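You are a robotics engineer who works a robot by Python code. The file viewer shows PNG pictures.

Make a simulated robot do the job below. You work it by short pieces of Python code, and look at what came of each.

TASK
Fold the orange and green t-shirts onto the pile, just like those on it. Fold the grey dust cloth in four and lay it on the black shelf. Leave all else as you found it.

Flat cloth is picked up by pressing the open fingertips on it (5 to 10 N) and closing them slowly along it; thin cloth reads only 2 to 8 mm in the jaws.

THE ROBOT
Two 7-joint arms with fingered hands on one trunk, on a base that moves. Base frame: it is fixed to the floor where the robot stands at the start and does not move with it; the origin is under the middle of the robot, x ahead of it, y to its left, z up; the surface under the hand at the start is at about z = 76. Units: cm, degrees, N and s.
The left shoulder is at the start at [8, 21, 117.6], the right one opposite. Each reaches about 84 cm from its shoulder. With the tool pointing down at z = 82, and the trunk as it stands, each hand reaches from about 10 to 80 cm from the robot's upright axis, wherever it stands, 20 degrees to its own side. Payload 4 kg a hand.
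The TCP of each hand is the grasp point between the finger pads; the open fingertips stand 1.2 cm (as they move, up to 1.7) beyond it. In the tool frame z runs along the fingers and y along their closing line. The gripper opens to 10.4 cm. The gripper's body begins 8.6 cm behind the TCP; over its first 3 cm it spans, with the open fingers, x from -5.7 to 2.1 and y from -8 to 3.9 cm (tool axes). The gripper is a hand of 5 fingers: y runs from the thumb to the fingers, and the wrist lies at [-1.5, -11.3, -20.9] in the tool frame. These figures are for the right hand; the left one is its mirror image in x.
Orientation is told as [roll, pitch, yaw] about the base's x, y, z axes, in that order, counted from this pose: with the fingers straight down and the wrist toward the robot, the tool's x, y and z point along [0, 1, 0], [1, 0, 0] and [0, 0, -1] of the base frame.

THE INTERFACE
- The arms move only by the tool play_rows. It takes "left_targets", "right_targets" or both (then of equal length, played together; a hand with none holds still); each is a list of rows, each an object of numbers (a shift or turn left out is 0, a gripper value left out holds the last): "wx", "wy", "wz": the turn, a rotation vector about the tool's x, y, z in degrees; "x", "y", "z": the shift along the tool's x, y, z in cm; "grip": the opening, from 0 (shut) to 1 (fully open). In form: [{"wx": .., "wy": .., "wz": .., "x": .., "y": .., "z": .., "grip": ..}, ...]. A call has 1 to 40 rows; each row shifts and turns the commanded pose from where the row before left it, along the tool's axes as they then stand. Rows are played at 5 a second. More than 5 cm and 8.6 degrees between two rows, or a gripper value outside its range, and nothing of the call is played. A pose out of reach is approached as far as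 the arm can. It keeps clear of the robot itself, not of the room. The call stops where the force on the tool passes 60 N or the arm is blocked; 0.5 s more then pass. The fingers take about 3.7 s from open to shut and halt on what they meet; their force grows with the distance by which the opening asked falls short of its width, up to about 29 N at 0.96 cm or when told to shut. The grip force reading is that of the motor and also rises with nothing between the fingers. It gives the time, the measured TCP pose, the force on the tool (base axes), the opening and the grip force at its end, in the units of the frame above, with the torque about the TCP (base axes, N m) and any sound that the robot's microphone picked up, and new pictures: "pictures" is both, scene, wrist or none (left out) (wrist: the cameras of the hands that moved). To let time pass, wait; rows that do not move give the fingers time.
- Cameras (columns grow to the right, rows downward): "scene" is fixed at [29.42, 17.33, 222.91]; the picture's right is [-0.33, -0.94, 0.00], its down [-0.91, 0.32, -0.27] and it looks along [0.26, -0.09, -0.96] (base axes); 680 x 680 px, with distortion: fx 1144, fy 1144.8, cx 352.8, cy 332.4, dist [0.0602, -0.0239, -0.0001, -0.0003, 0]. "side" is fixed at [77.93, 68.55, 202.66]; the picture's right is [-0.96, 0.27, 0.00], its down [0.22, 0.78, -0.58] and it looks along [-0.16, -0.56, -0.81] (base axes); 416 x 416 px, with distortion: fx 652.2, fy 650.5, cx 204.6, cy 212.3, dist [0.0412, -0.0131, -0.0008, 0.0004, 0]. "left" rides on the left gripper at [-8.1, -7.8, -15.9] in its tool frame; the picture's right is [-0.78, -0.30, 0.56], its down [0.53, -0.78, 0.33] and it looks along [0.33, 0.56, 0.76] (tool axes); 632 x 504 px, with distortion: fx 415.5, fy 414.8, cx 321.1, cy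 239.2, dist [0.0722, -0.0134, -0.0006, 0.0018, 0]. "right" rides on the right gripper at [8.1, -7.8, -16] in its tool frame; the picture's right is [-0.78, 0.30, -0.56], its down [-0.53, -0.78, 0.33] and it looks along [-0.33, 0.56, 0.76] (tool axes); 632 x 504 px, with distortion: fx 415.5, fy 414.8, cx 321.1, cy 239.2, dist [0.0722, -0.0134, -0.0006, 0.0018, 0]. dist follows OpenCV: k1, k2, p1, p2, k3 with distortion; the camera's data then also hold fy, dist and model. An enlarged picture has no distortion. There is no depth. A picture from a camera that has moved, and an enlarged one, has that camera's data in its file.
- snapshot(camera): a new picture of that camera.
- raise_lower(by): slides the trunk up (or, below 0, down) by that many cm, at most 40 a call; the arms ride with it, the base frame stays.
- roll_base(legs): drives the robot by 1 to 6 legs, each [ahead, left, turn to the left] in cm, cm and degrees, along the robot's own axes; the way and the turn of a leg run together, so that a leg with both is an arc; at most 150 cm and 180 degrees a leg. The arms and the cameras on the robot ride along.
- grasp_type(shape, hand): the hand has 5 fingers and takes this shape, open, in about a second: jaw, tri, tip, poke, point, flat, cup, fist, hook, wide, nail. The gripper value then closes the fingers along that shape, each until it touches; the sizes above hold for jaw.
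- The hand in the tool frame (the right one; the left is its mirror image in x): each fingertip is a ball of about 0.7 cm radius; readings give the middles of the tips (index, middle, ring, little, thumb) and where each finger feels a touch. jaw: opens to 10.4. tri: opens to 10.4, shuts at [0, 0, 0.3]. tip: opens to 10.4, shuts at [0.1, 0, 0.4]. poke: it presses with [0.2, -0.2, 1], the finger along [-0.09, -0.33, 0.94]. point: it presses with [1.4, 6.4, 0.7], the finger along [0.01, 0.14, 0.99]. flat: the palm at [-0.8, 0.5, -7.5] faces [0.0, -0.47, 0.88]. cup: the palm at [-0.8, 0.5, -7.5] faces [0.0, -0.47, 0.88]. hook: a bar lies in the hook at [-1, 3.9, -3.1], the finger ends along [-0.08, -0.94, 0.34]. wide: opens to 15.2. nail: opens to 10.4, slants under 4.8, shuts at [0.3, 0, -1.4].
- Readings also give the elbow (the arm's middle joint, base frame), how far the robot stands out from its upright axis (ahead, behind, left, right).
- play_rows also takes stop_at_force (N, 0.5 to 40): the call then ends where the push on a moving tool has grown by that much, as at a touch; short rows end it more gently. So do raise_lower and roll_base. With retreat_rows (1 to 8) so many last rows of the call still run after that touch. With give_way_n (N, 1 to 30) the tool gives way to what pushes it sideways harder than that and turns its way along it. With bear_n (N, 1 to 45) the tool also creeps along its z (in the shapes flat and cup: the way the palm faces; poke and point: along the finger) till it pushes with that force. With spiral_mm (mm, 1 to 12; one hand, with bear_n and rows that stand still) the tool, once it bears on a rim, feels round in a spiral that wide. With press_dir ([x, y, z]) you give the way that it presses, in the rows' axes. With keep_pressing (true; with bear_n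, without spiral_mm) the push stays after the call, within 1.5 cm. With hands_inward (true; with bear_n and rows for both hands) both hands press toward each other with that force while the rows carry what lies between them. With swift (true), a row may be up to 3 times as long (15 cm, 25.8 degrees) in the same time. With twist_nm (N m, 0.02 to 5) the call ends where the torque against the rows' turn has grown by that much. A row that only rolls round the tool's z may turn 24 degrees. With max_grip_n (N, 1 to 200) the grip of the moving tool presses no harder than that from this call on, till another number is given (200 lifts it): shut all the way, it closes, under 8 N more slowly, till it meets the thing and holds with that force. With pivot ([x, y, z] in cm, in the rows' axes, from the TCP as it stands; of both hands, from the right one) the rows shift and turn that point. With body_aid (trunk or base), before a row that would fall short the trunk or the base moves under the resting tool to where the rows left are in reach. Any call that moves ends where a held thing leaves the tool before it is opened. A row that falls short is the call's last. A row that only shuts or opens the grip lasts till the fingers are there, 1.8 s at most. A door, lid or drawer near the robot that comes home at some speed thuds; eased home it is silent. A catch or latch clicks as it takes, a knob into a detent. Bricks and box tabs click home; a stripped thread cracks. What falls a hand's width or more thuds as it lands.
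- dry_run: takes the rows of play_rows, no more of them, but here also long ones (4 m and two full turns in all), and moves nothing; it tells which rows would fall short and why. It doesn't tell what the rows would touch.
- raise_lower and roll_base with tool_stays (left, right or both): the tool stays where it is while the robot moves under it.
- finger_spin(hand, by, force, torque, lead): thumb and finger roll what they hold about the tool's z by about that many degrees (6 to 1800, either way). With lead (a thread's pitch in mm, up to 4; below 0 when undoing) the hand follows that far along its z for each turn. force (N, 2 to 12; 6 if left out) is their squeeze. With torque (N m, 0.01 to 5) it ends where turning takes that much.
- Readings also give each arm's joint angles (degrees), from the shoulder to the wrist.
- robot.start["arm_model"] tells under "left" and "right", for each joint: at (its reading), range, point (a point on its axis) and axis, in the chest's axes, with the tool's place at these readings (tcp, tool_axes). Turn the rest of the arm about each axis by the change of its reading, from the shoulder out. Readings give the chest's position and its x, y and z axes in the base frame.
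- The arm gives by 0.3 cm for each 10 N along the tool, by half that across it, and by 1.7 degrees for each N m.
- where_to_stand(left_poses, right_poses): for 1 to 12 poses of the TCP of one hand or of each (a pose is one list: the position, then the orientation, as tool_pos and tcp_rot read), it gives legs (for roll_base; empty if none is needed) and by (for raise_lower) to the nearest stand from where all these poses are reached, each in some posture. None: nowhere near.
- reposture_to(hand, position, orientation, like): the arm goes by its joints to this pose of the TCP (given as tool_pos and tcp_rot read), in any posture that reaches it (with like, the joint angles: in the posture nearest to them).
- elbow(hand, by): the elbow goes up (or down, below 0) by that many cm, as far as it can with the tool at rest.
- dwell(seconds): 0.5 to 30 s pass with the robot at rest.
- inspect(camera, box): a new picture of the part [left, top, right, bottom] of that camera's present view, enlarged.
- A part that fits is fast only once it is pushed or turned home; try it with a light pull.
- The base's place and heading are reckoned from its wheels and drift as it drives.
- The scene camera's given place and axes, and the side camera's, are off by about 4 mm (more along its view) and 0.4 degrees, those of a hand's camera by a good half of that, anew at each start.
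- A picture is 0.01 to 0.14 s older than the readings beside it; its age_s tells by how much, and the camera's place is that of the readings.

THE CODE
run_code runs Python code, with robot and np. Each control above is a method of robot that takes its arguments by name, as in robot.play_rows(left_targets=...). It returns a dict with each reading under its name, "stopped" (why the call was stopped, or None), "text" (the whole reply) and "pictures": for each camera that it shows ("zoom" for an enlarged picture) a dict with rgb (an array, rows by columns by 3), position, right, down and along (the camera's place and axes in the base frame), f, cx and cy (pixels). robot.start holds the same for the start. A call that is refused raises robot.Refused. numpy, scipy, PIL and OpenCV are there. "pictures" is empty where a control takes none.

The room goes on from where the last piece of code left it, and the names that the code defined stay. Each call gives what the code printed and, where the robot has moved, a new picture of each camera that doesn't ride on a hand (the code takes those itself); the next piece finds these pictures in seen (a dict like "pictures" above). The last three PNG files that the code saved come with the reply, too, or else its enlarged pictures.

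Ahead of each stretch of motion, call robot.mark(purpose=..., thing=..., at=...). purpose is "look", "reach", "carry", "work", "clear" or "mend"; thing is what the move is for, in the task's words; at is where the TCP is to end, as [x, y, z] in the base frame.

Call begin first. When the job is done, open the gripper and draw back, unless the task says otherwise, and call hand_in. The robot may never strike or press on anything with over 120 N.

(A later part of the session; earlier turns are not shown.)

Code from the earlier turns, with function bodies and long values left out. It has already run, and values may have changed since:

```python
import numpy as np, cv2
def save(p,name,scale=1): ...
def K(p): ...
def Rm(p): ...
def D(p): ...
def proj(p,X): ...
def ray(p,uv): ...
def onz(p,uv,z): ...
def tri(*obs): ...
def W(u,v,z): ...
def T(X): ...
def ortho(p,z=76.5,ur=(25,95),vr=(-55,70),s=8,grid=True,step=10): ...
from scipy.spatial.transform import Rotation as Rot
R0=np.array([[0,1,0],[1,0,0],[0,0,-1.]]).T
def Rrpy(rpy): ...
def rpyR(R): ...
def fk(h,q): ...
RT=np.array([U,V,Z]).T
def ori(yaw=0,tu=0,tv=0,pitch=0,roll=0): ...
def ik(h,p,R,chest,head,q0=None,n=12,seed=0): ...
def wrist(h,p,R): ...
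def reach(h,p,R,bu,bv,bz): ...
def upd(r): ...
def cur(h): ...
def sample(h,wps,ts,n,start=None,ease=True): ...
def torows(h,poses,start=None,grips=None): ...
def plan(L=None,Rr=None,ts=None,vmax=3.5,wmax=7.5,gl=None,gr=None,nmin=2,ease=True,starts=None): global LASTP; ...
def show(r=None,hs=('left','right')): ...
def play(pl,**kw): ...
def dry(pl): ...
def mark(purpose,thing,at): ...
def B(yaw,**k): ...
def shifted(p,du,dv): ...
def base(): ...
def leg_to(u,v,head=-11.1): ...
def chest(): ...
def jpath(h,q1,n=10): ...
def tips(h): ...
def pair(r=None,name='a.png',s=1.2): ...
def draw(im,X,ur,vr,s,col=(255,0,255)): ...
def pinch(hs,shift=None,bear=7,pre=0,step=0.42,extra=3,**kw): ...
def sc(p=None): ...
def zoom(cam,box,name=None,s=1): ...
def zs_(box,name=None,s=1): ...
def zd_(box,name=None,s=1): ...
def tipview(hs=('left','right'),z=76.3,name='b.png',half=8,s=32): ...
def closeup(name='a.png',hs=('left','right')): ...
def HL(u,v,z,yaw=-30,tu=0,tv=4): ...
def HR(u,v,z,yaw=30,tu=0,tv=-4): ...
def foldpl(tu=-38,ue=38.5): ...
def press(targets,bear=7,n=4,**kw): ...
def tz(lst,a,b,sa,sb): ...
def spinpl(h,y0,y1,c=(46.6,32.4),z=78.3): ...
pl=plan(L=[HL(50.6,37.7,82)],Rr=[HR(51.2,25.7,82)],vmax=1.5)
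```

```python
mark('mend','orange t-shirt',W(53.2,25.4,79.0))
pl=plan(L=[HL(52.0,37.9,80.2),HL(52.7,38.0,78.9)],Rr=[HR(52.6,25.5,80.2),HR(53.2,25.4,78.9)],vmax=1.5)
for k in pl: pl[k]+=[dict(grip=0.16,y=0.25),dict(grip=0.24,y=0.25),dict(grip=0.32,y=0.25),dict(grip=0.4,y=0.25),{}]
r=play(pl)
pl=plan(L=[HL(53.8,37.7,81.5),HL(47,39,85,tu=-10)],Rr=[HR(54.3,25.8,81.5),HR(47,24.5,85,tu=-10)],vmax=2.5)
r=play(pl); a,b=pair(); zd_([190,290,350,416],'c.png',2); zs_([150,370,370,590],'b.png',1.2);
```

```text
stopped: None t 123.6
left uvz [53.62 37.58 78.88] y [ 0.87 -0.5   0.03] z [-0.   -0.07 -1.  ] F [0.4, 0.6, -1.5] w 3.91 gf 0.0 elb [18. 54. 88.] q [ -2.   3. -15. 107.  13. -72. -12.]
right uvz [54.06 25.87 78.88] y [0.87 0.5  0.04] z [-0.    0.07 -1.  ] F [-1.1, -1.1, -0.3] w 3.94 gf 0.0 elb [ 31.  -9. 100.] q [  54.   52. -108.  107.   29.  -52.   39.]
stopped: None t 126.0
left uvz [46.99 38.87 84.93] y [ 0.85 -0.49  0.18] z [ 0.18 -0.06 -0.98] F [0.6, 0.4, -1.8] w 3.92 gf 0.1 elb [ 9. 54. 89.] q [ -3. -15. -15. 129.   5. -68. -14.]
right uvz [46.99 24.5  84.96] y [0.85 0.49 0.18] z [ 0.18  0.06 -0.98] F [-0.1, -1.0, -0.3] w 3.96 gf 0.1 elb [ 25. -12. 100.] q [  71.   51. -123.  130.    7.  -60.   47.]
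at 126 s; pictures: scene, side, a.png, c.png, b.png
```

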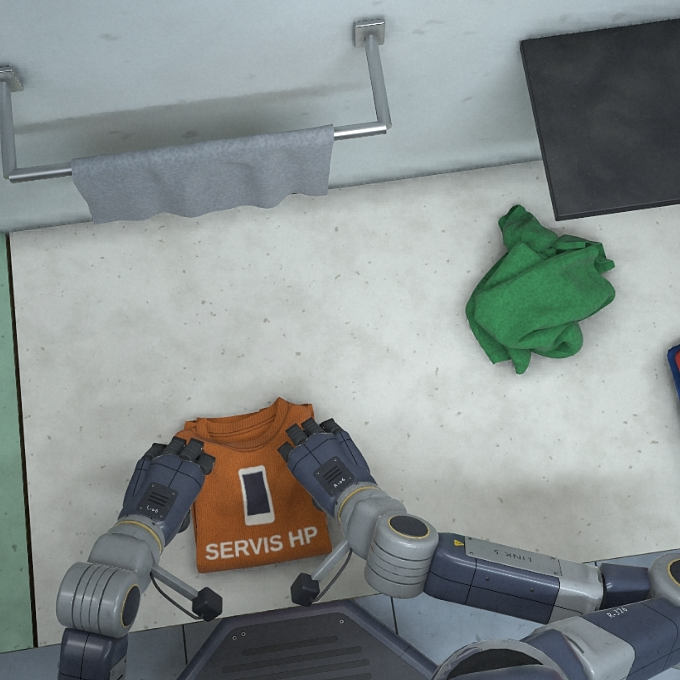

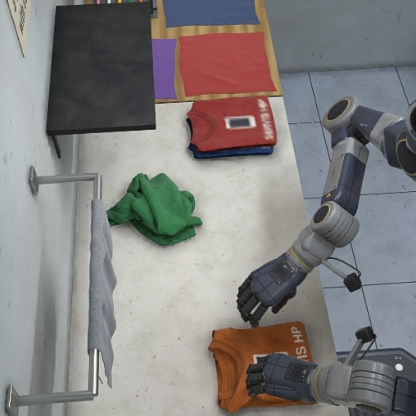

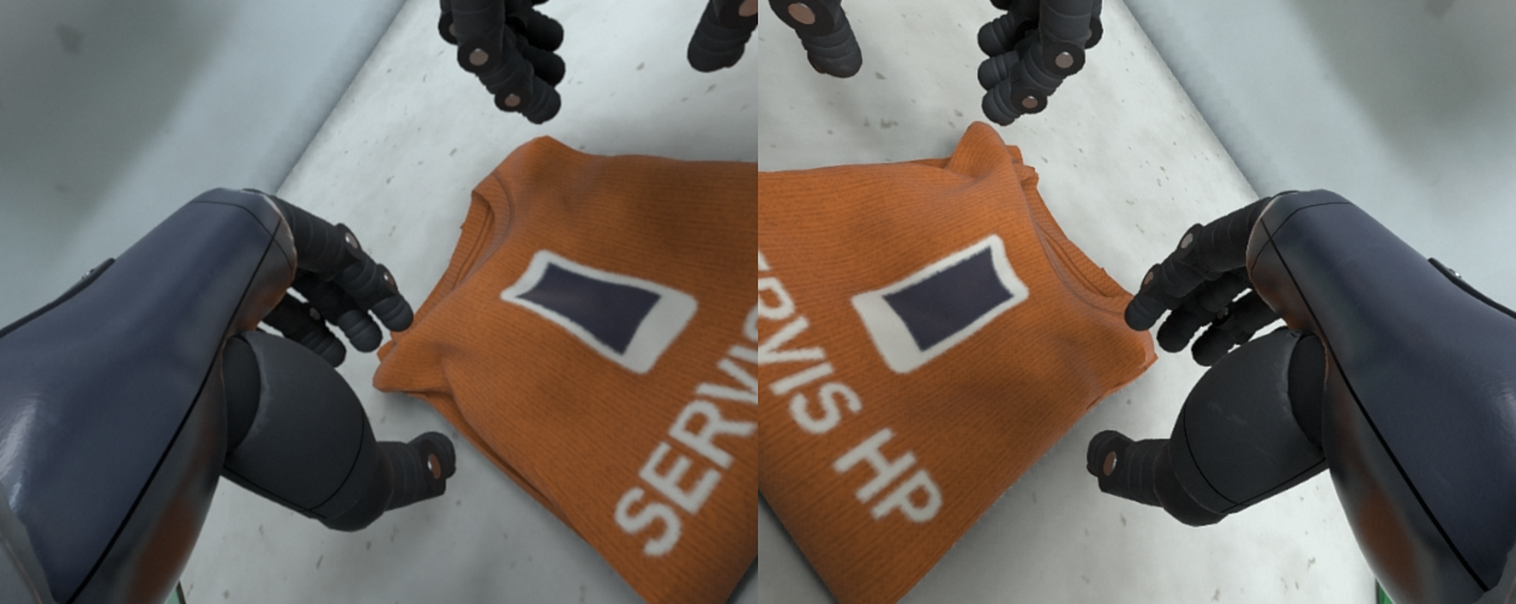

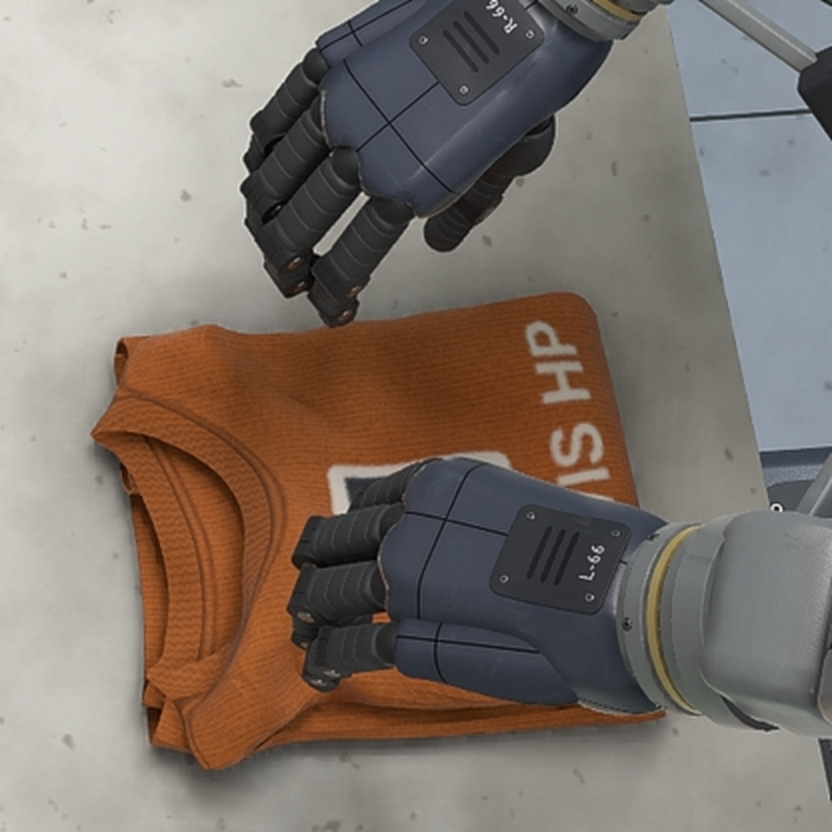

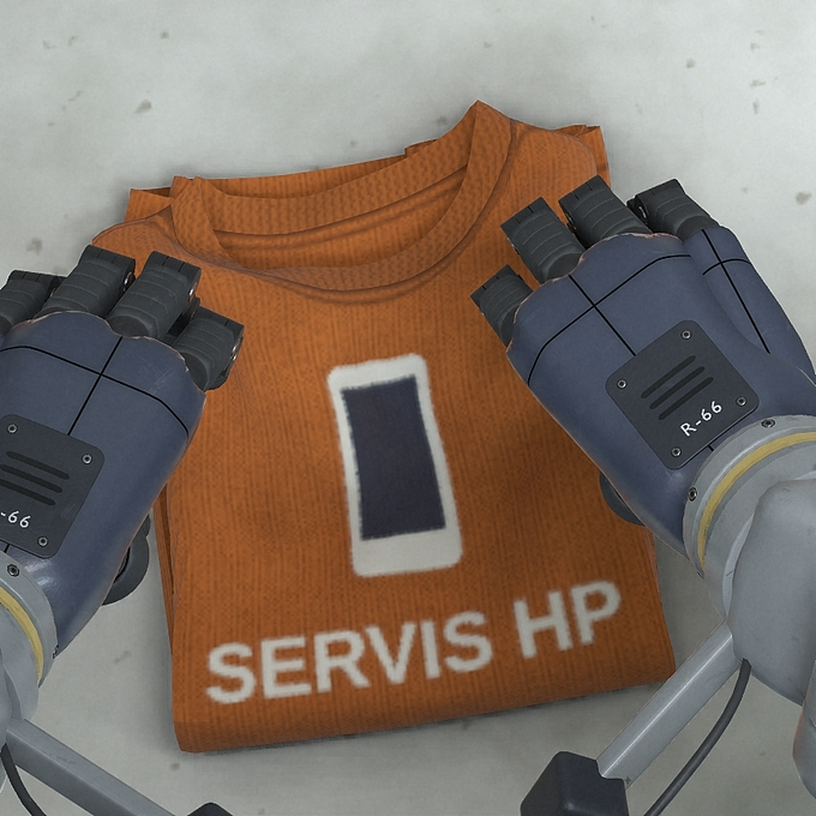

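```python
def ori2(yaw=0,tv=0,tu=0,turn=0):
    R=Rot.from_euler('z',turn,degrees=True).as_matrix()@Rot.from_euler('y',tu,degrees=True).as_matrix()@Rot.from_euler('x',-tv,degrees=True).as_matrix()@Rot.from_euler('z',yaw,degrees=True).as_matrix()@R0
    return RT@R
def GL(u,v,z,tu=-45,yaw=-10,tv=15,turn=0): return (W(u,v,z),ori2(yaw,tv,tu,turn))
def GR(u,v,z,tu=-45,yaw=10,tv=-15,turn=0): return (W(u,v,z),ori2(yaw,tv,tu,turn))
mark('reach','orange t-shirt',W(37,24.5,85))
r=upd(robot.roll_base(legs=[leg_to(0.5,32)])); show(r); print(T(base()[0]),base()[1])
pl=plan(L=[GL(37.5,37.6,80.5),GL(40.1,37.4,77.9),GL(48,37.4,92,-55),GL(60,37.4,101,-60),GL(38.5,37.4,81.5,-55)],Rr=[GR(37.5,25.8,80.5),GR(40.1,26,77.9),GR(48,26,92,-55),GR(60,26,101,-60),GR(38.5,26,81.5,-55)],vmax=4.5,wmax=8.5); dry(pl);
```

```text
stopped: None t 127.8
left uvz [37.17 38.05 84.92] y [ 0.85 -0.49  0.18] z [ 0.18 -0.06 -0.98] F [0.1, 1.4, -1.8] w 3.92 gf 0.1 elb [-1. 54. 89.] q [ -3. -15. -16. 129.   5. -68. -14.]
right uvz [37.22 23.66 84.95] y [0.85 0.49 0.18] z [ 0.18  0.06 -0.98] F [-0.5, 0.8, -0.3] w 3.96 gf 0.1 elb [ 15. -13. 100.] q [  71.   51. -123.  130.    7.  -60.   47.]
[ 0.6  31.37  0.  ] -11.1
32 rows: right hand would fall short: row 6, 7, 8, 9, 10, 32 (row 6: joint 3 at its end (1 is at the shoulder); short by 0.4 cm and 3.0 degrees; another posture of the arm reaches the last pose; with body_aid the robot looks for a place from which the rows are in reach)
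left fingertips at the last pose, as now bent (base frame): [[46.4, 27.9, 83.7], [47.2, 29.4, 83.7], [47.8, 31.0, 83.9], [47.7, 32.7, 84.7], [43.9, 30.0, 79.0]]
right fingertips at the last pose, as now bent (base frame): [[44.6, 18.9, 83.6], [44.8, 17.2, 83.6], [44.6, 15.5, 83.8], [43.9, 13.9, 84.7], [41.4, 17.9, 78.9]]
at 128 s; pictures: scene, side
```

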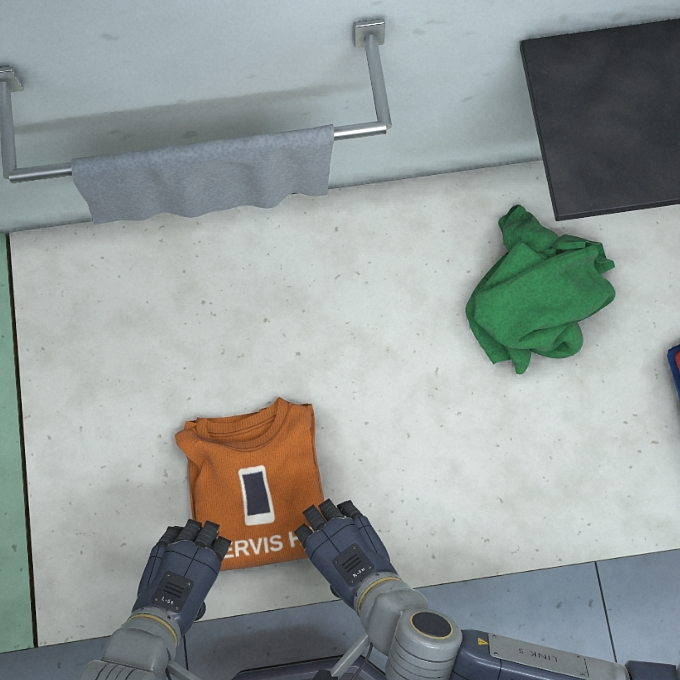

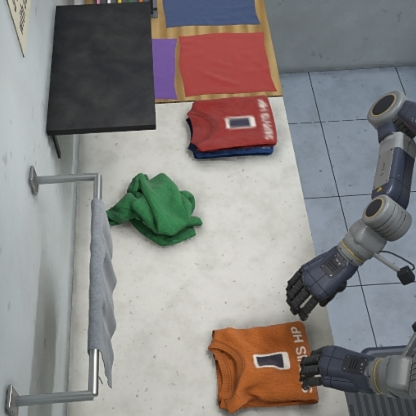

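```python
mark('reach','orange t-shirt',cur('right')[0])
r=upd(robot.elbow(hand='right',by=-12)); show(r,['right'])
pl=plan(L=[GL(37.5,37.6,80.5),GL(40.1,37.4,77.9),GL(48,37.4,92,-55),GL(60,37.4,101,-60),GL(38.5,37.4,81.5,-55)],Rr=[GR(37.5,25.8,80.5),GR(40.1,26,77.9),GR(48,26,92,-55),GR(60,26,101,-60),GR(38.5,26,81.5,-55)],vmax=4.5,wmax=8.5); dry(pl);
a=robot.snapshot(camera='left')['pictures']['left']; b=robot.snapshot(camera='right')['pictures']['right']
save(np.hstack([ortho(p,76.0,(28,50),(16,46),16,step=2) for p in (a,b,sc())]),'a.png')
```

```text
stopped: None t 129.1
right uvz [37.19 23.69 84.98] y [0.85 0.49 0.19] z [ 0.18  0.06 -0.98] F [-0.7, 0.9, -1.5] w 3.96 gf 0.3 elb [ 4. -3. 91.] q [ 102.   25. -133.  130.    9.  -64.   11.]
32 rows: right hand would fall short: row 6, 7, 8, 9, 10, 32 (row 6: joint 3 at its end (1 is at the shoulder); short by 0.4 cm and 3.0 degrees; another posture of the arm reaches the last pose; with body_aid the robot looks for a place from which the rows are in reach)
left fingertips at the last pose, as now bent (base frame): [[46.4, 27.9, 83.6], [47.3, 29.3, 83.6], [47.8, 31.0, 83.8], [47.7, 32.6, 84.7], [43.9, 29.9, 79.0]]
right fingertips at the last pose, as now bent (base frame): [[44.6, 18.9, 83.6], [44.8, 17.2, 83.6], [44.7, 15.5, 83.8], [44.0, 13.9, 84.6], [41.4, 17.9, 78.9]]
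at 129 s; pictures: scene, side, a.png
```

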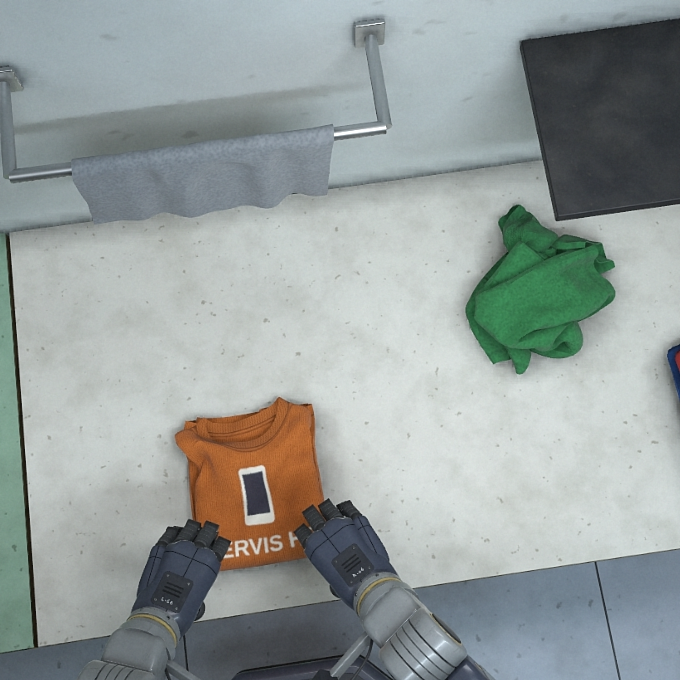

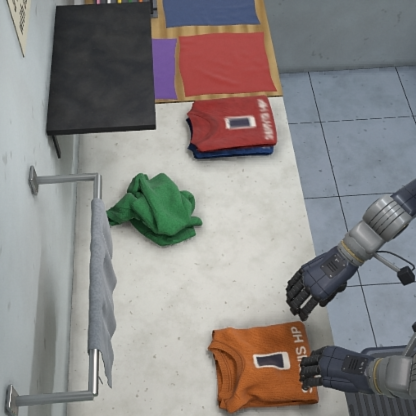

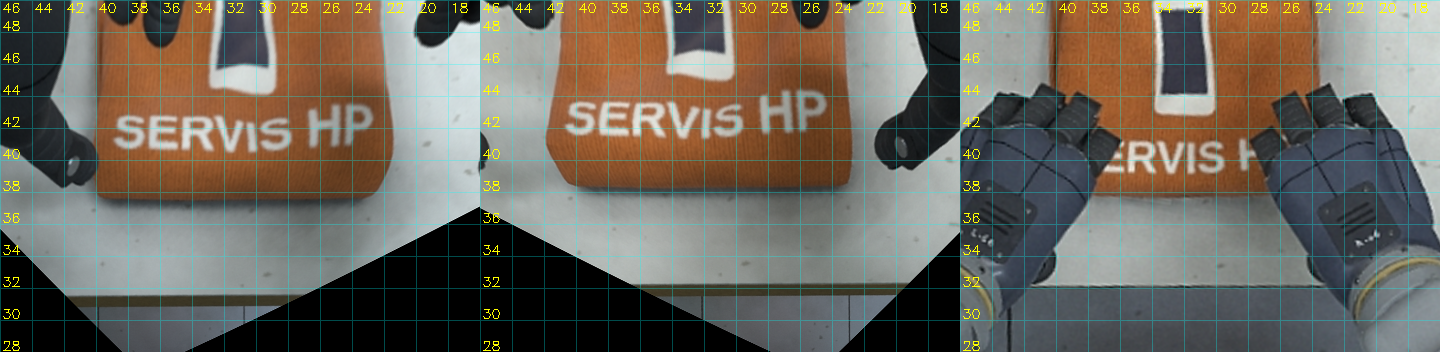

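```python
c,Rc=chest(); hd=base()[1]
for tgt in (GR(35,25,83),GR(36,24,85,-35)):
  for q0 in ([-10,-35,-12,105,20,0,-40],[0,-30,-20,110,0,-20,-20]):
    o=ik('right',tgt[0],tgt[1],c,hd,q0=q0,n=1)[0]; print(o); jpath('right',o[1],6)
for tu in (-35,-40):
    pl=plan(L=[GL(37.5,37.6,80.5,tu),GL(40.1,37.4,77.9,tu)],Rr=[GR(37.5,25.8,80.5,tu),GR(40.1,26,77.9,tu)],vmax=4.5,wmax=8.5); dry(pl);
```

```text
(np.float64(0.0), array([-17., -43.,  -9., 113.,  26.,  15., -28.]), array([-12.,   4.,  97.]))
0.0 tcp [37. 24. 85.] wrist [ 24.  15. 104.] elbow [ 4. -3. 91.] z [ 0.18  0.06 -0.98]
0.2 tcp [43. 32. 94.] wrist [ 27.  18. 106.] elbow [ 8.  2. 89.] z [ 0.43  0.33 -0.84]
0.3 tcp [ 45.  37. 102.] wrist [ 28.  21. 106.] elbow [ 7.  8. 88.] z [ 0.56  0.53 -0.64]
0.5 tcp [ 45.  38. 104.] wrist [ 27.  23. 104.] elbow [ 3. 13. 88.] z [ 0.61  0.62 -0.49]
0.7 tcp [43. 37. 99.] wrist [ 24.  23. 100.] elbow [-3. 13. 90.] z [ 0.65  0.59 -0.48]
0.8 tcp [40. 33. 91.] wrist [19. 22. 94.] elbow [-9. 10. 93.] z [ 0.66  0.46 -0.59]
1.0 tcp [35. 25. 83.] wrist [14. 16. 89.] elbow [-12.   4.  97.] z [ 0.68  0.25 -0.69]
(np.float64(0.0), array([-10., -44., -11., 113.,   5.,  14.,  -9.]), array([-13.,   6.,  97.]))
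0.0 tcp [37. 24. 85.] wrist [ 24.  15. 104.] elbow [ 4. -3. 91.] z [ 0.18  0.06 -0.98]
0.2 tcp [44. 30. 94.] wrist [ 27.  18. 106.] elbow [ 8.  2. 89.] z [ 0.45  0.3  -0.84]
0.3 tcp [ 46.  34. 101.] wrist [ 28.  20. 106.] elbow [ 7.  8. 88.] z [ 0.59  0.48 -0.65]
0.5 tcp [ 47.  35. 103.] wrist [ 27.  22. 104.] elbow [ 3. 13. 88.] z [ 0.66  0.54 -0.52]
0.7 tcp [45. 34. 98.] wrist [ 24.  23. 100.] elbow [-3. 14. 90.] z [ 0.69  0.51 -0.51]
0.8 tcp [41. 31. 90.] wrist [19. 21. 94.] elbow [-9. 12. 93.] z [ 0.69  0.41 -0.6 ]
1.0 tcp [35. 25. 83.] wrist [14. 16. 89.] elbow [-13.   6.  97.] z [ 0.68  0.26 -0.69]
(np.float64(0.0), array([ -3., -43., -12., 124.,  28.,  -9., -30.]), array([-13.,   9.,  97.]))
0.0 tcp [37. 24. 85.] wrist [ 24.  15. 104.] elbow [ 4. -3. 91.] z [ 0.18  0.06 -0.98]
0.2 tcp [42. 30. 94.] wrist [ 26.  17. 106.] elbow [ 7.  2. 89.] z [ 0.41  0.3  -0.86]
0.3 tcp [ 44.  34. 101.] wrist [ 27.  19. 108.] elbow [ 7.  8. 88.] z [ 0.54  0.48 -0.69]
0.5 tcp [ 45.  35. 104.] wrist [ 26.  20. 106.] elbow [ 4. 13. 88.] z [ 0.59  0.57 -0.57]
0.7 tcp [ 44.  34. 101.] wrist [ 24.  20. 103.] elbow [-2. 15. 90.] z [ 0.61  0.56 -0.56]
0.8 tcp [41. 31. 93.] wrist [21. 19. 99.] elbow [-8. 14. 93.] z [ 0.59  0.46 -0.66]
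1.0 tcp [36. 24. 85.] wrist [16. 15. 95.] elbow [-13.   9.  97.] z [ 0.56  0.27 -0.79]
(np.float64(0.0), array([ -7., -42., -10., 124.,  11.,  -8., -12.]), array([-13.,   7.,  97.]))
0.0 tcp [37. 24. 85.] wrist [ 24.  15. 104.] elbow [ 4. -3. 91.] z [ 0.18  0.06 -0.98]
0.2 tcp [43. 30. 94.] wrist [ 26.  17. 106.] elbow [ 7.  2. 89.] z [ 0.43  0.29 -0.86]
0.3 tcp [ 45.  33. 101.] wrist [ 27.  19. 108.] elbow [ 7.  8. 88.] z [ 0.56  0.46 -0.69]
0.5 tcp [ 46.  34. 103.] wrist [ 26.  20. 106.] elbow [ 4. 13. 88.] z [ 0.61  0.54 -0.59]
0.7 tcp [ 44.  33. 100.] wrist [ 24.  20. 103.] elbow [-2. 15. 90.] z [ 0.62  0.52 -0.59]
0.8 tcp [41. 30. 93.] wrist [20. 19. 99.] elbow [-8. 13. 93.] z [ 0.6   0.43 -0.68]
1.0 tcp [36. 24. 85.] wrist [16. 15. 95.] elbow [-13.   7.  97.] z [ 0.57  0.25 -0.78]
6 rows: right hand would fall short: row 4, 5 (row 4: joint 3 at its end (1 is at the shoulder); short by 1.3 cm and 6.0 degrees; another posture of the arm reaches the last pose; with body_aid the robot looks for a place from which the rows are in reach)
left fingertips at the last pose, as now bent (base frame): [[48.6, 27.4, 79.4], [49.4, 28.9, 79.2], [50.0, 30.5, 79.3], [50.2, 32.1, 80.2], [44.7, 29.7, 76.0]]
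right fingertips at the last pose, as now bent (base frame): [[46.8, 18.5, 79.3], [47.0, 16.8, 79.1], [46.9, 15.0, 79.3], [46.5, 13.4, 80.2], [42.2, 17.8, 75.9]]
7 rows: right hand would fall short: row 4, 5, 6 (row 4: joint 3 at its end (1 is at the shoulder); short by 0.9 cm and 6.0 degrees; another posture of the arm reaches the last pose; with body_aid the robot looks for a place from which the rows are in reach)
left fingertips at the last pose, as now bent (base frame): [[48.5, 27.4, 79.6], [49.3, 28.9, 79.4], [49.8, 30.6, 79.6], [50.0, 32.2, 80.5], [44.9, 29.7, 75.8]]
right fingertips at the last pose, as now bent (base frame): [[46.7, 18.5, 79.5], [46.8, 16.8, 79.4], [46.8, 15.1, 79.5], [46.3, 13.4, 80.4], [42.4, 17.8, 75.7]]
at 129 s; pictures: scene, side
```

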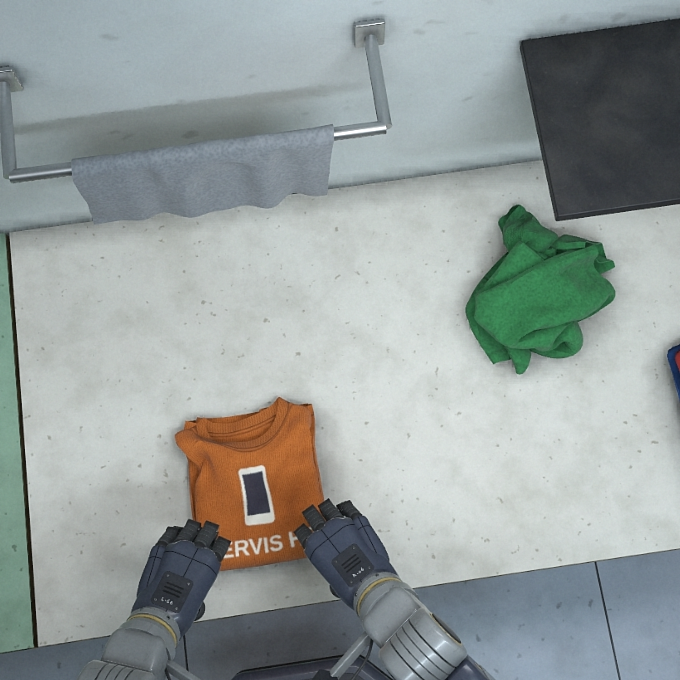

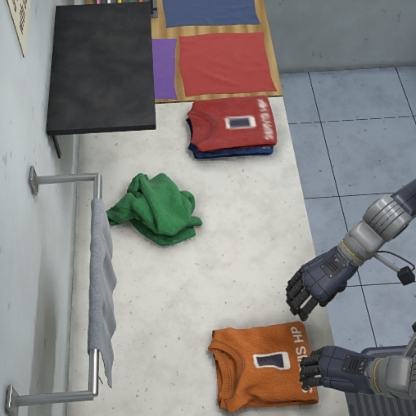

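```python
pl=plan(L=[GL(34.5,40,82,-45)],vmax=3,gl=0.44); dry(pl)
mark('reach','orange t-shirt',W(34.5,40,82))
r=play(pl)
tgt=GR(34.5,22.5,82.5,-45)
o=ik('right',tgt[0],tgt[1],c,hd,q0=[-10,-44,-11,113,5,14,-9],n=1)[0]; print(o); jpath('right',o[1],6)
mark('reach','orange t-shirt',tgt[0])
try:
    r=upd(robot.reposture_to(hand='right',position=list(tgt[0]),orientation=list(rpyR(tgt[1])),like=list(o[1]))); show(r)
except robot.Refused as e: print('refused',e)
pair();
```

```text
7 rows: every row is in reach
left fingertips at the last pose, as now bent (base frame): [[43.3, 31.1, 83.8], [44.1, 32.6, 83.7], [44.7, 34.2, 83.9], [44.8, 35.8, 84.8], [40.1, 33.3, 79.8]]
stopped: None t 131.6
left uvz [34.65 40.01 82.02] y [ 0.66 -0.17  0.73] z [ 0.68 -0.26 -0.68] F [1.9, 0.6, -2.6] w 4.43 gf 0.1 elb [-12.  62.  98.] q [-23. -45.  -4. 112.  24.  19. -22.]
(np.float64(0.0), array([-16., -46.,  -4., 113.,   6.,  17.,  -5.]), array([-14.,   4.,  98.]))
0.0 tcp [37. 24. 85.] wrist [ 24.  15. 104.] elbow [ 4. -3. 91.] z [ 0.18  0.06 -0.98]
0.2 tcp [44. 31. 95.] wrist [ 27.  18. 106.] elbow [ 8.  2. 89.] z [ 0.46  0.32 -0.83]
0.3 tcp [ 46.  34. 102.] wrist [ 28.  20. 106.] elbow [ 7.  9. 88.] z [ 0.59  0.5  -0.63]
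0.5 tcp [ 47.  35. 103.] wrist [ 27.  22. 104.] elbow [ 3. 13. 88.] z [ 0.66  0.57 -0.5 ]
0.7 tcp [45. 34. 98.] wrist [24. 22. 99.] elbow [-4. 14. 90.] z [ 0.68  0.53 -0.5 ]
0.8 tcp [40. 30. 89.] wrist [19. 20. 93.] elbow [-10.  11.  94.] z [ 0.68  0.42 -0.6 ]
1.0 tcp [35. 22. 83.] wrist [13. 14. 88.] elbow [-14.   4.  98.] z [ 0.69  0.25 -0.68]
stopped: None t 136.3
left uvz [34.52 39.95 82.05] y [ 0.66 -0.17  0.73] z [ 0.68 -0.26 -0.68] F [2.3, 0.3, -1.7] w 4.43 gf 0.2 elb [-12.  61.  98.] q [-23. -45.  -4. 112.  24.  19. -22.]
right uvz [34.46 22.54 82.53] y [0.66 0.17 0.73] z [ 0.68  0.26 -0.68] F [2.8, -1.1, 0.2] w 3.96 gf 0.1 elb [-14.   4.  98.] q [-16. -46.  -4. 113.   4.  17.  -4.]
at 136 s; pictures: scene, side, a.png
```

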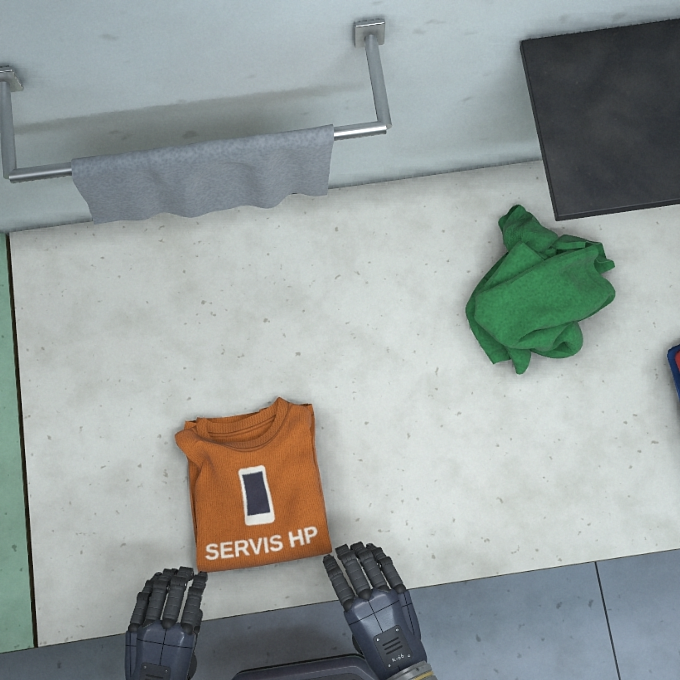

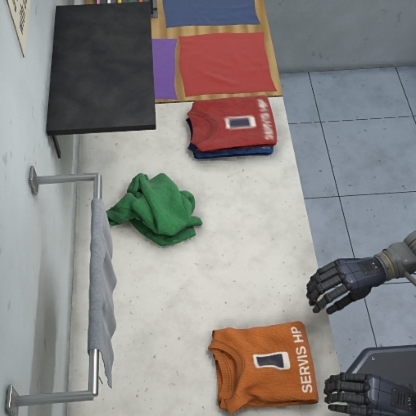

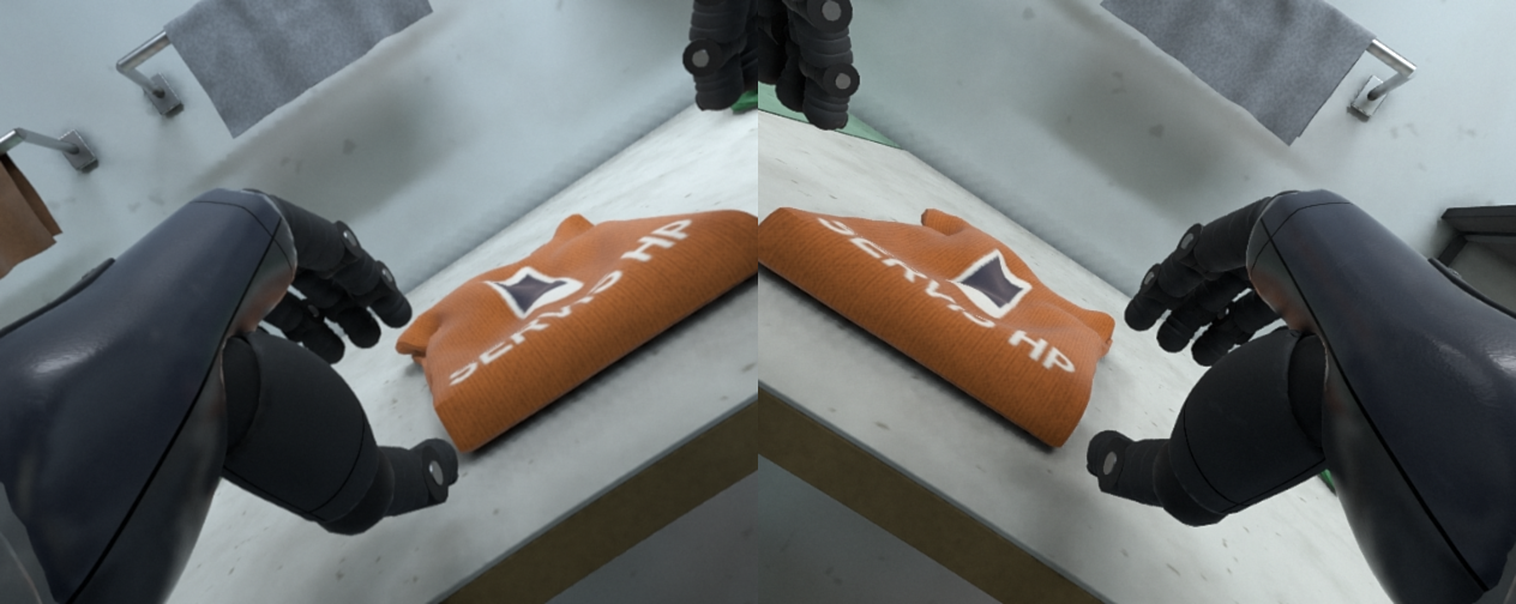

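```python
mark('reach','orange t-shirt',W(38.4,26,79.35))
pl=plan(L=[GL(37.3,38,80.3),GL(38.3,37.7,79.35)],Rr=[GR(37.3,25.5,80.4),GR(38.4,26,79.35)],vmax=1.5,gr=0.44); dry(pl)
r=play(pl,stop_at_force=6); print(T(tips('left')),T(tips('right'))); pair();
```

```text
6 rows: every row is in reach
left fingertips at the last pose, as now bent (base frame): [[46.8, 28.1, 81.3], [47.6, 29.6, 81.2], [48.1, 31.2, 81.3], [48.2, 33.0, 82.2], [43.2, 30.4, 76.9]]
right fingertips at the last pose, as now bent (base frame): [[44.9, 18.8, 81.1], [45.0, 17.1, 81.0], [45.0, 15.4, 81.3], [44.4, 13.8, 82.1], [41.0, 18.0, 77.0]]
stopped: None t 139.5
left uvz [38.36 37.76 79.36] y [ 0.66 -0.17  0.73] z [ 0.69 -0.26 -0.68] F [1.5, -0.3, -0.1] w 4.43 gf 0.1 elb [-9. 59. 94.] q [-19. -35.  -7. 104.  24.  17. -23.]
right uvz [38.49 25.98 79.33] y [0.67 0.17 0.73] z [ 0.68  0.26 -0.68] F [2.4, -1.3, 2.7] w 4.39 gf 0.1 elb [-10.   7.  94.] q [ -9. -35. -11. 103.   4.  15.  -7.]
[[40.46 36.6  81.34]
 [40.93 38.24 81.19]
 [41.2  39.95 81.43]
 [40.88 41.68 82.28]
 [36.56 38.19 76.86]] [[40.61 27.15 81.27]
 [41.07 25.58 81.15]
 [41.35 23.78 81.29]
 [41.08 22.09 82.25]
 [36.72 25.63 76.99]]
at 139 s; pictures: scene, side, a.png
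```

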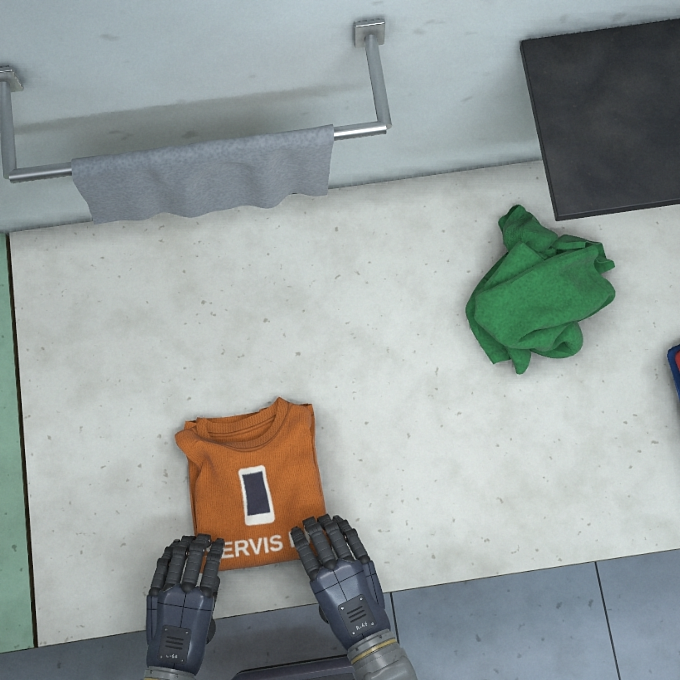

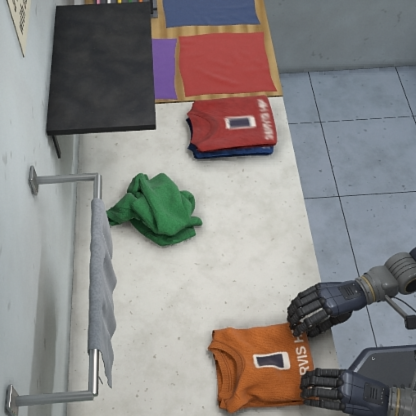

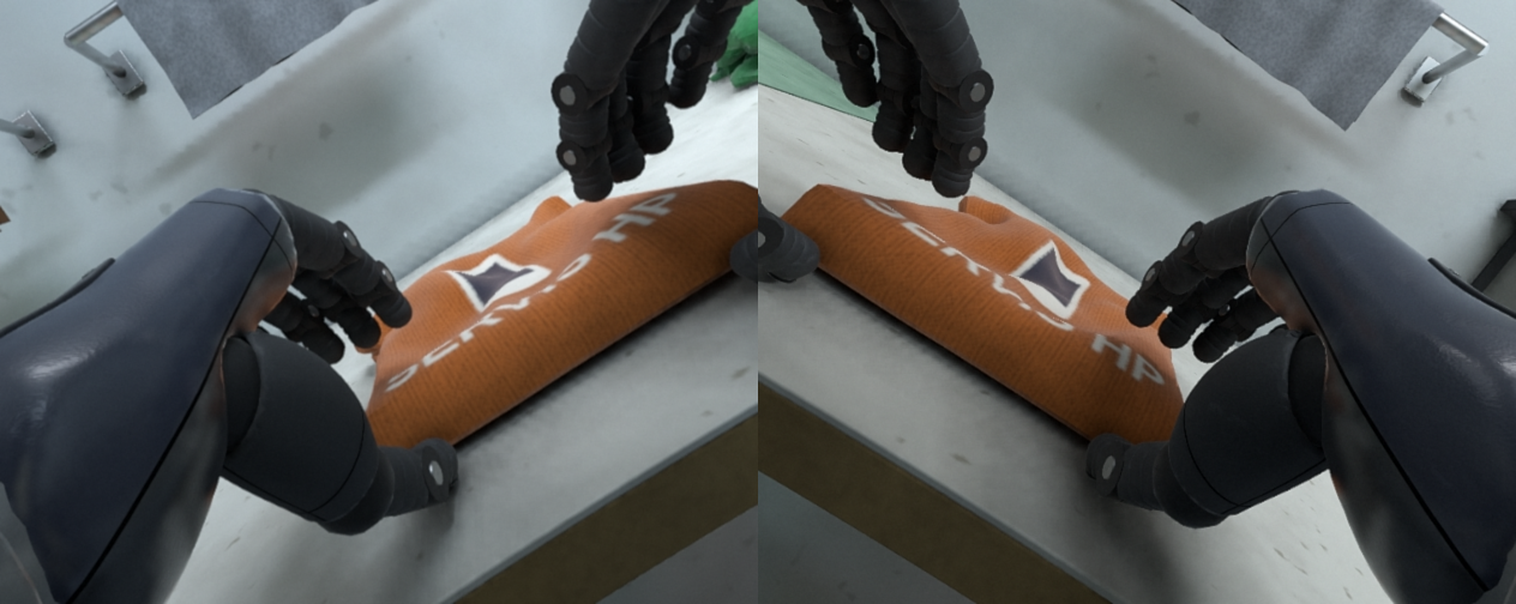

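```python
mark('work','orange t-shirt',W(40.2,25.9,78.0))
pl=plan(L=[GL(40.1,37.9,78.0,-43)],Rr=[GR(40.2,25.8,78.0,-43)],nmin=10,ease=False)
for k in pl:
    for i,row in enumerate(pl[k]): row['grip']=float(max(0,0.425*(1-(i+1)/10)))
    pl[k]+=[{},{},{}]
r=play(pl,max_grip_n=13); print(T(tips('left')),T(tips('right'))); pair(); zd_([190,290,350,416],'c.png',2);
```

```text
stopped: None t 142.6
left uvz [40.06 37.85 77.95] y [ 0.7  -0.17  0.7 ] z [ 0.65 -0.26 -0.71] F [2.1, -0.6, -0.1] w 0.86 gf 12.8 elb [-7. 58. 93.] q [-20. -31.  -4. 101.  25.  12. -22.]
right uvz [40.19 25.8  78.09] y [0.68 0.17 0.71] z [ 0.66  0.26 -0.7 ] F [2.0, -1.6, 3.0] w 0.95 gf 13.0 elb [-8.  7. 93.] q [-10. -31. -10. 101.   4.  12.  -5.]
[[40.96 36.98 78.58]
 [41.49 38.6  78.41]
 [41.47 40.38 78.39]
 [41.23 41.92 79.11]
 [39.63 37.79 77.37]] [[40.99 26.78 78.64]
 [41.6  25.04 78.72]
 [41.56 23.29 78.44]
 [41.39 21.73 79.35]
 [39.83 25.83 77.62]]
at 143 s; pictures: scene, side, a.png, c.png
```

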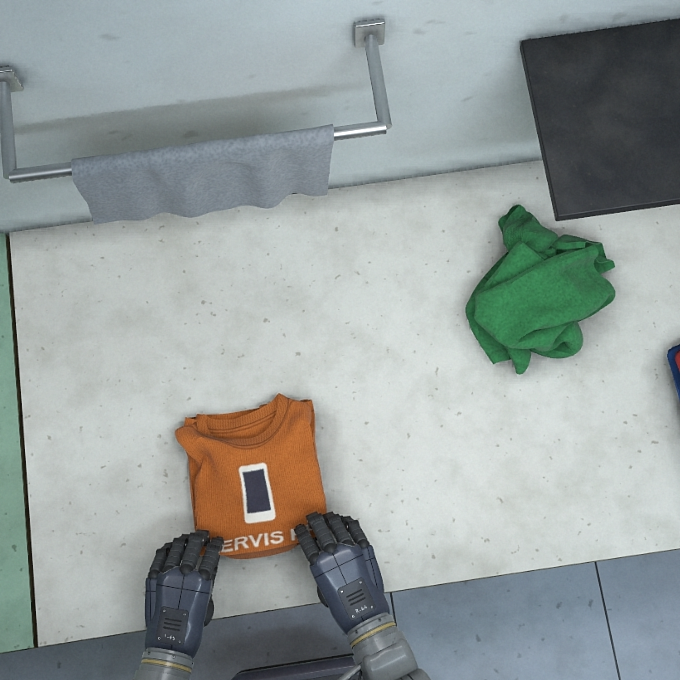

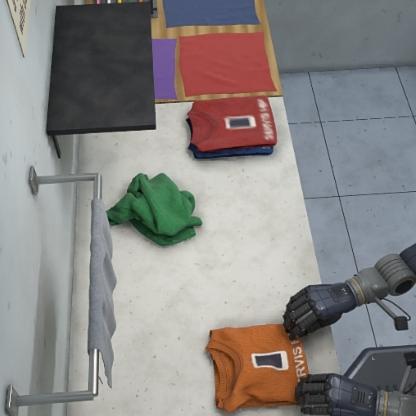

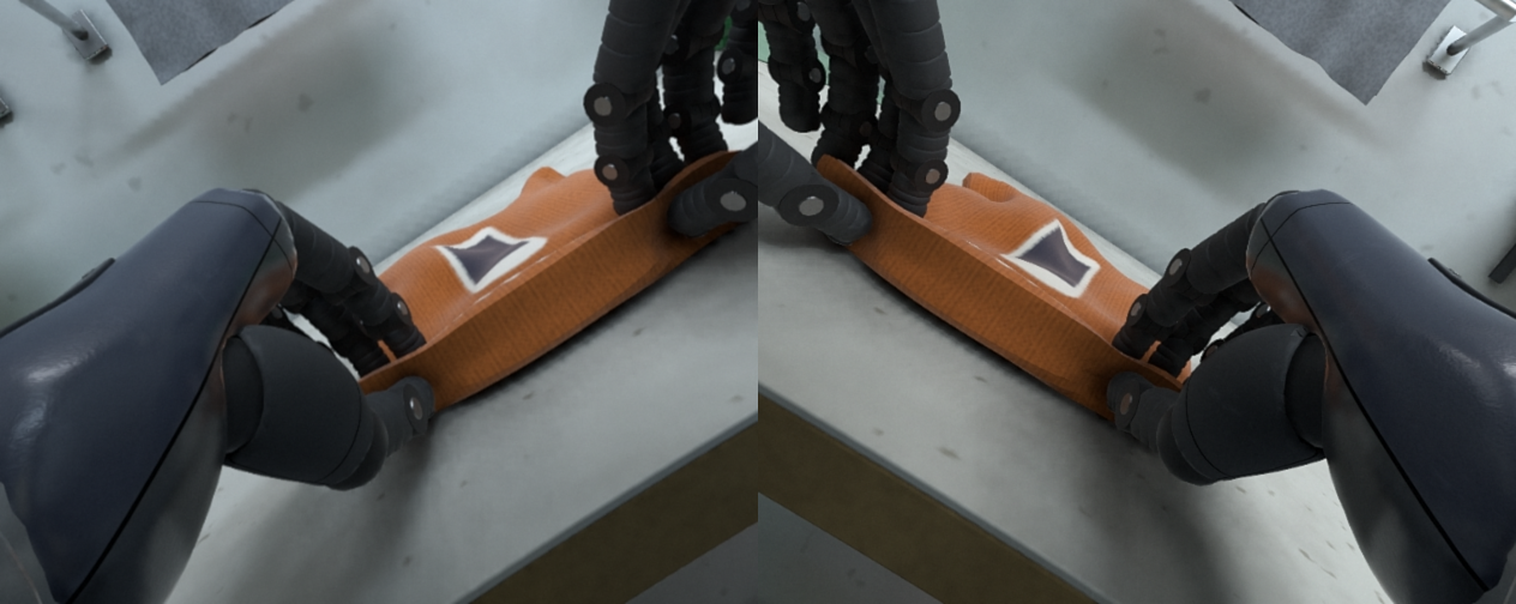

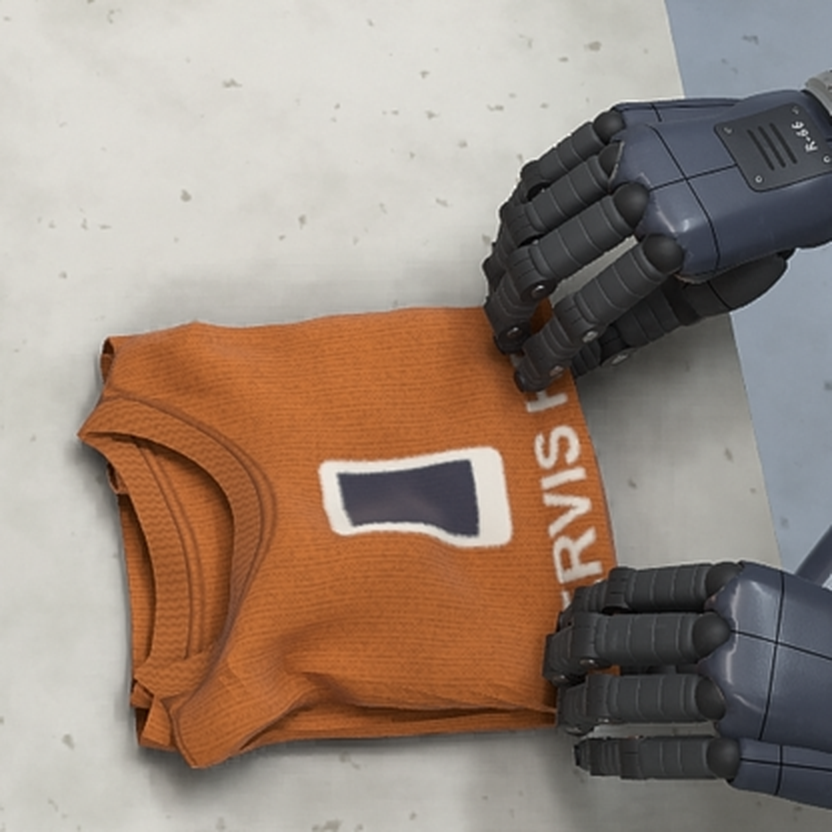

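```python
pl=plan(L=[GL(42,38,84,-42),GL(49,38,94,-38),GL(53,38,103,-38)],Rr=[GR(42.1,25.7,84.1,-42),GR(49,25.7,94,-38),GR(53,25.7,103,-38)],vmax=3)
r=dry(pl)
if 'every row' in r['text']:
    mark('carry','orange t-shirt',W(53,25.7,103))
    r=play(pl); pair(); zd_([170,230,350,416],'c.png',2);
```

```text
13 rows: every row is in reach
left fingertips at the last pose, as now bent (base frame): [[60.1, 26.1, 103.6], [60.8, 27.6, 103.4], [61.1, 29.4, 103.2], [61.3, 30.9, 104.2], [58.8, 27.2, 102.4]]
right fingertips at the last pose, as now bent (base frame): [[58.0, 15.8, 103.4], [58.3, 14.0, 103.4], [57.9, 12.2, 103.1], [57.4, 10.7, 104.1], [56.6, 15.1, 102.4]]
stopped: None t 146.1
left uvz [ 53.    37.99 103.  ] y [ 0.75 -0.17  0.64] z [ 0.6  -0.26 -0.76] F [2.0, -1.5, -1.9] w 0.67 gf 12.9 elb [15. 55. 88.] q [ 14.  17. -31. 123.   4. -59.  11.]
right uvz [ 53.12  25.7  102.85] y [0.75 0.17 0.64] z [ 0.59  0.26 -0.76] F [2.4, -0.6, -0.7] w 0.85 gf 12.9 elb [15. 10. 88.] q [  1.  16. -18. 122.   3. -60.   8.]
at 147 s; pictures: scene, side, a.png, c.png
```

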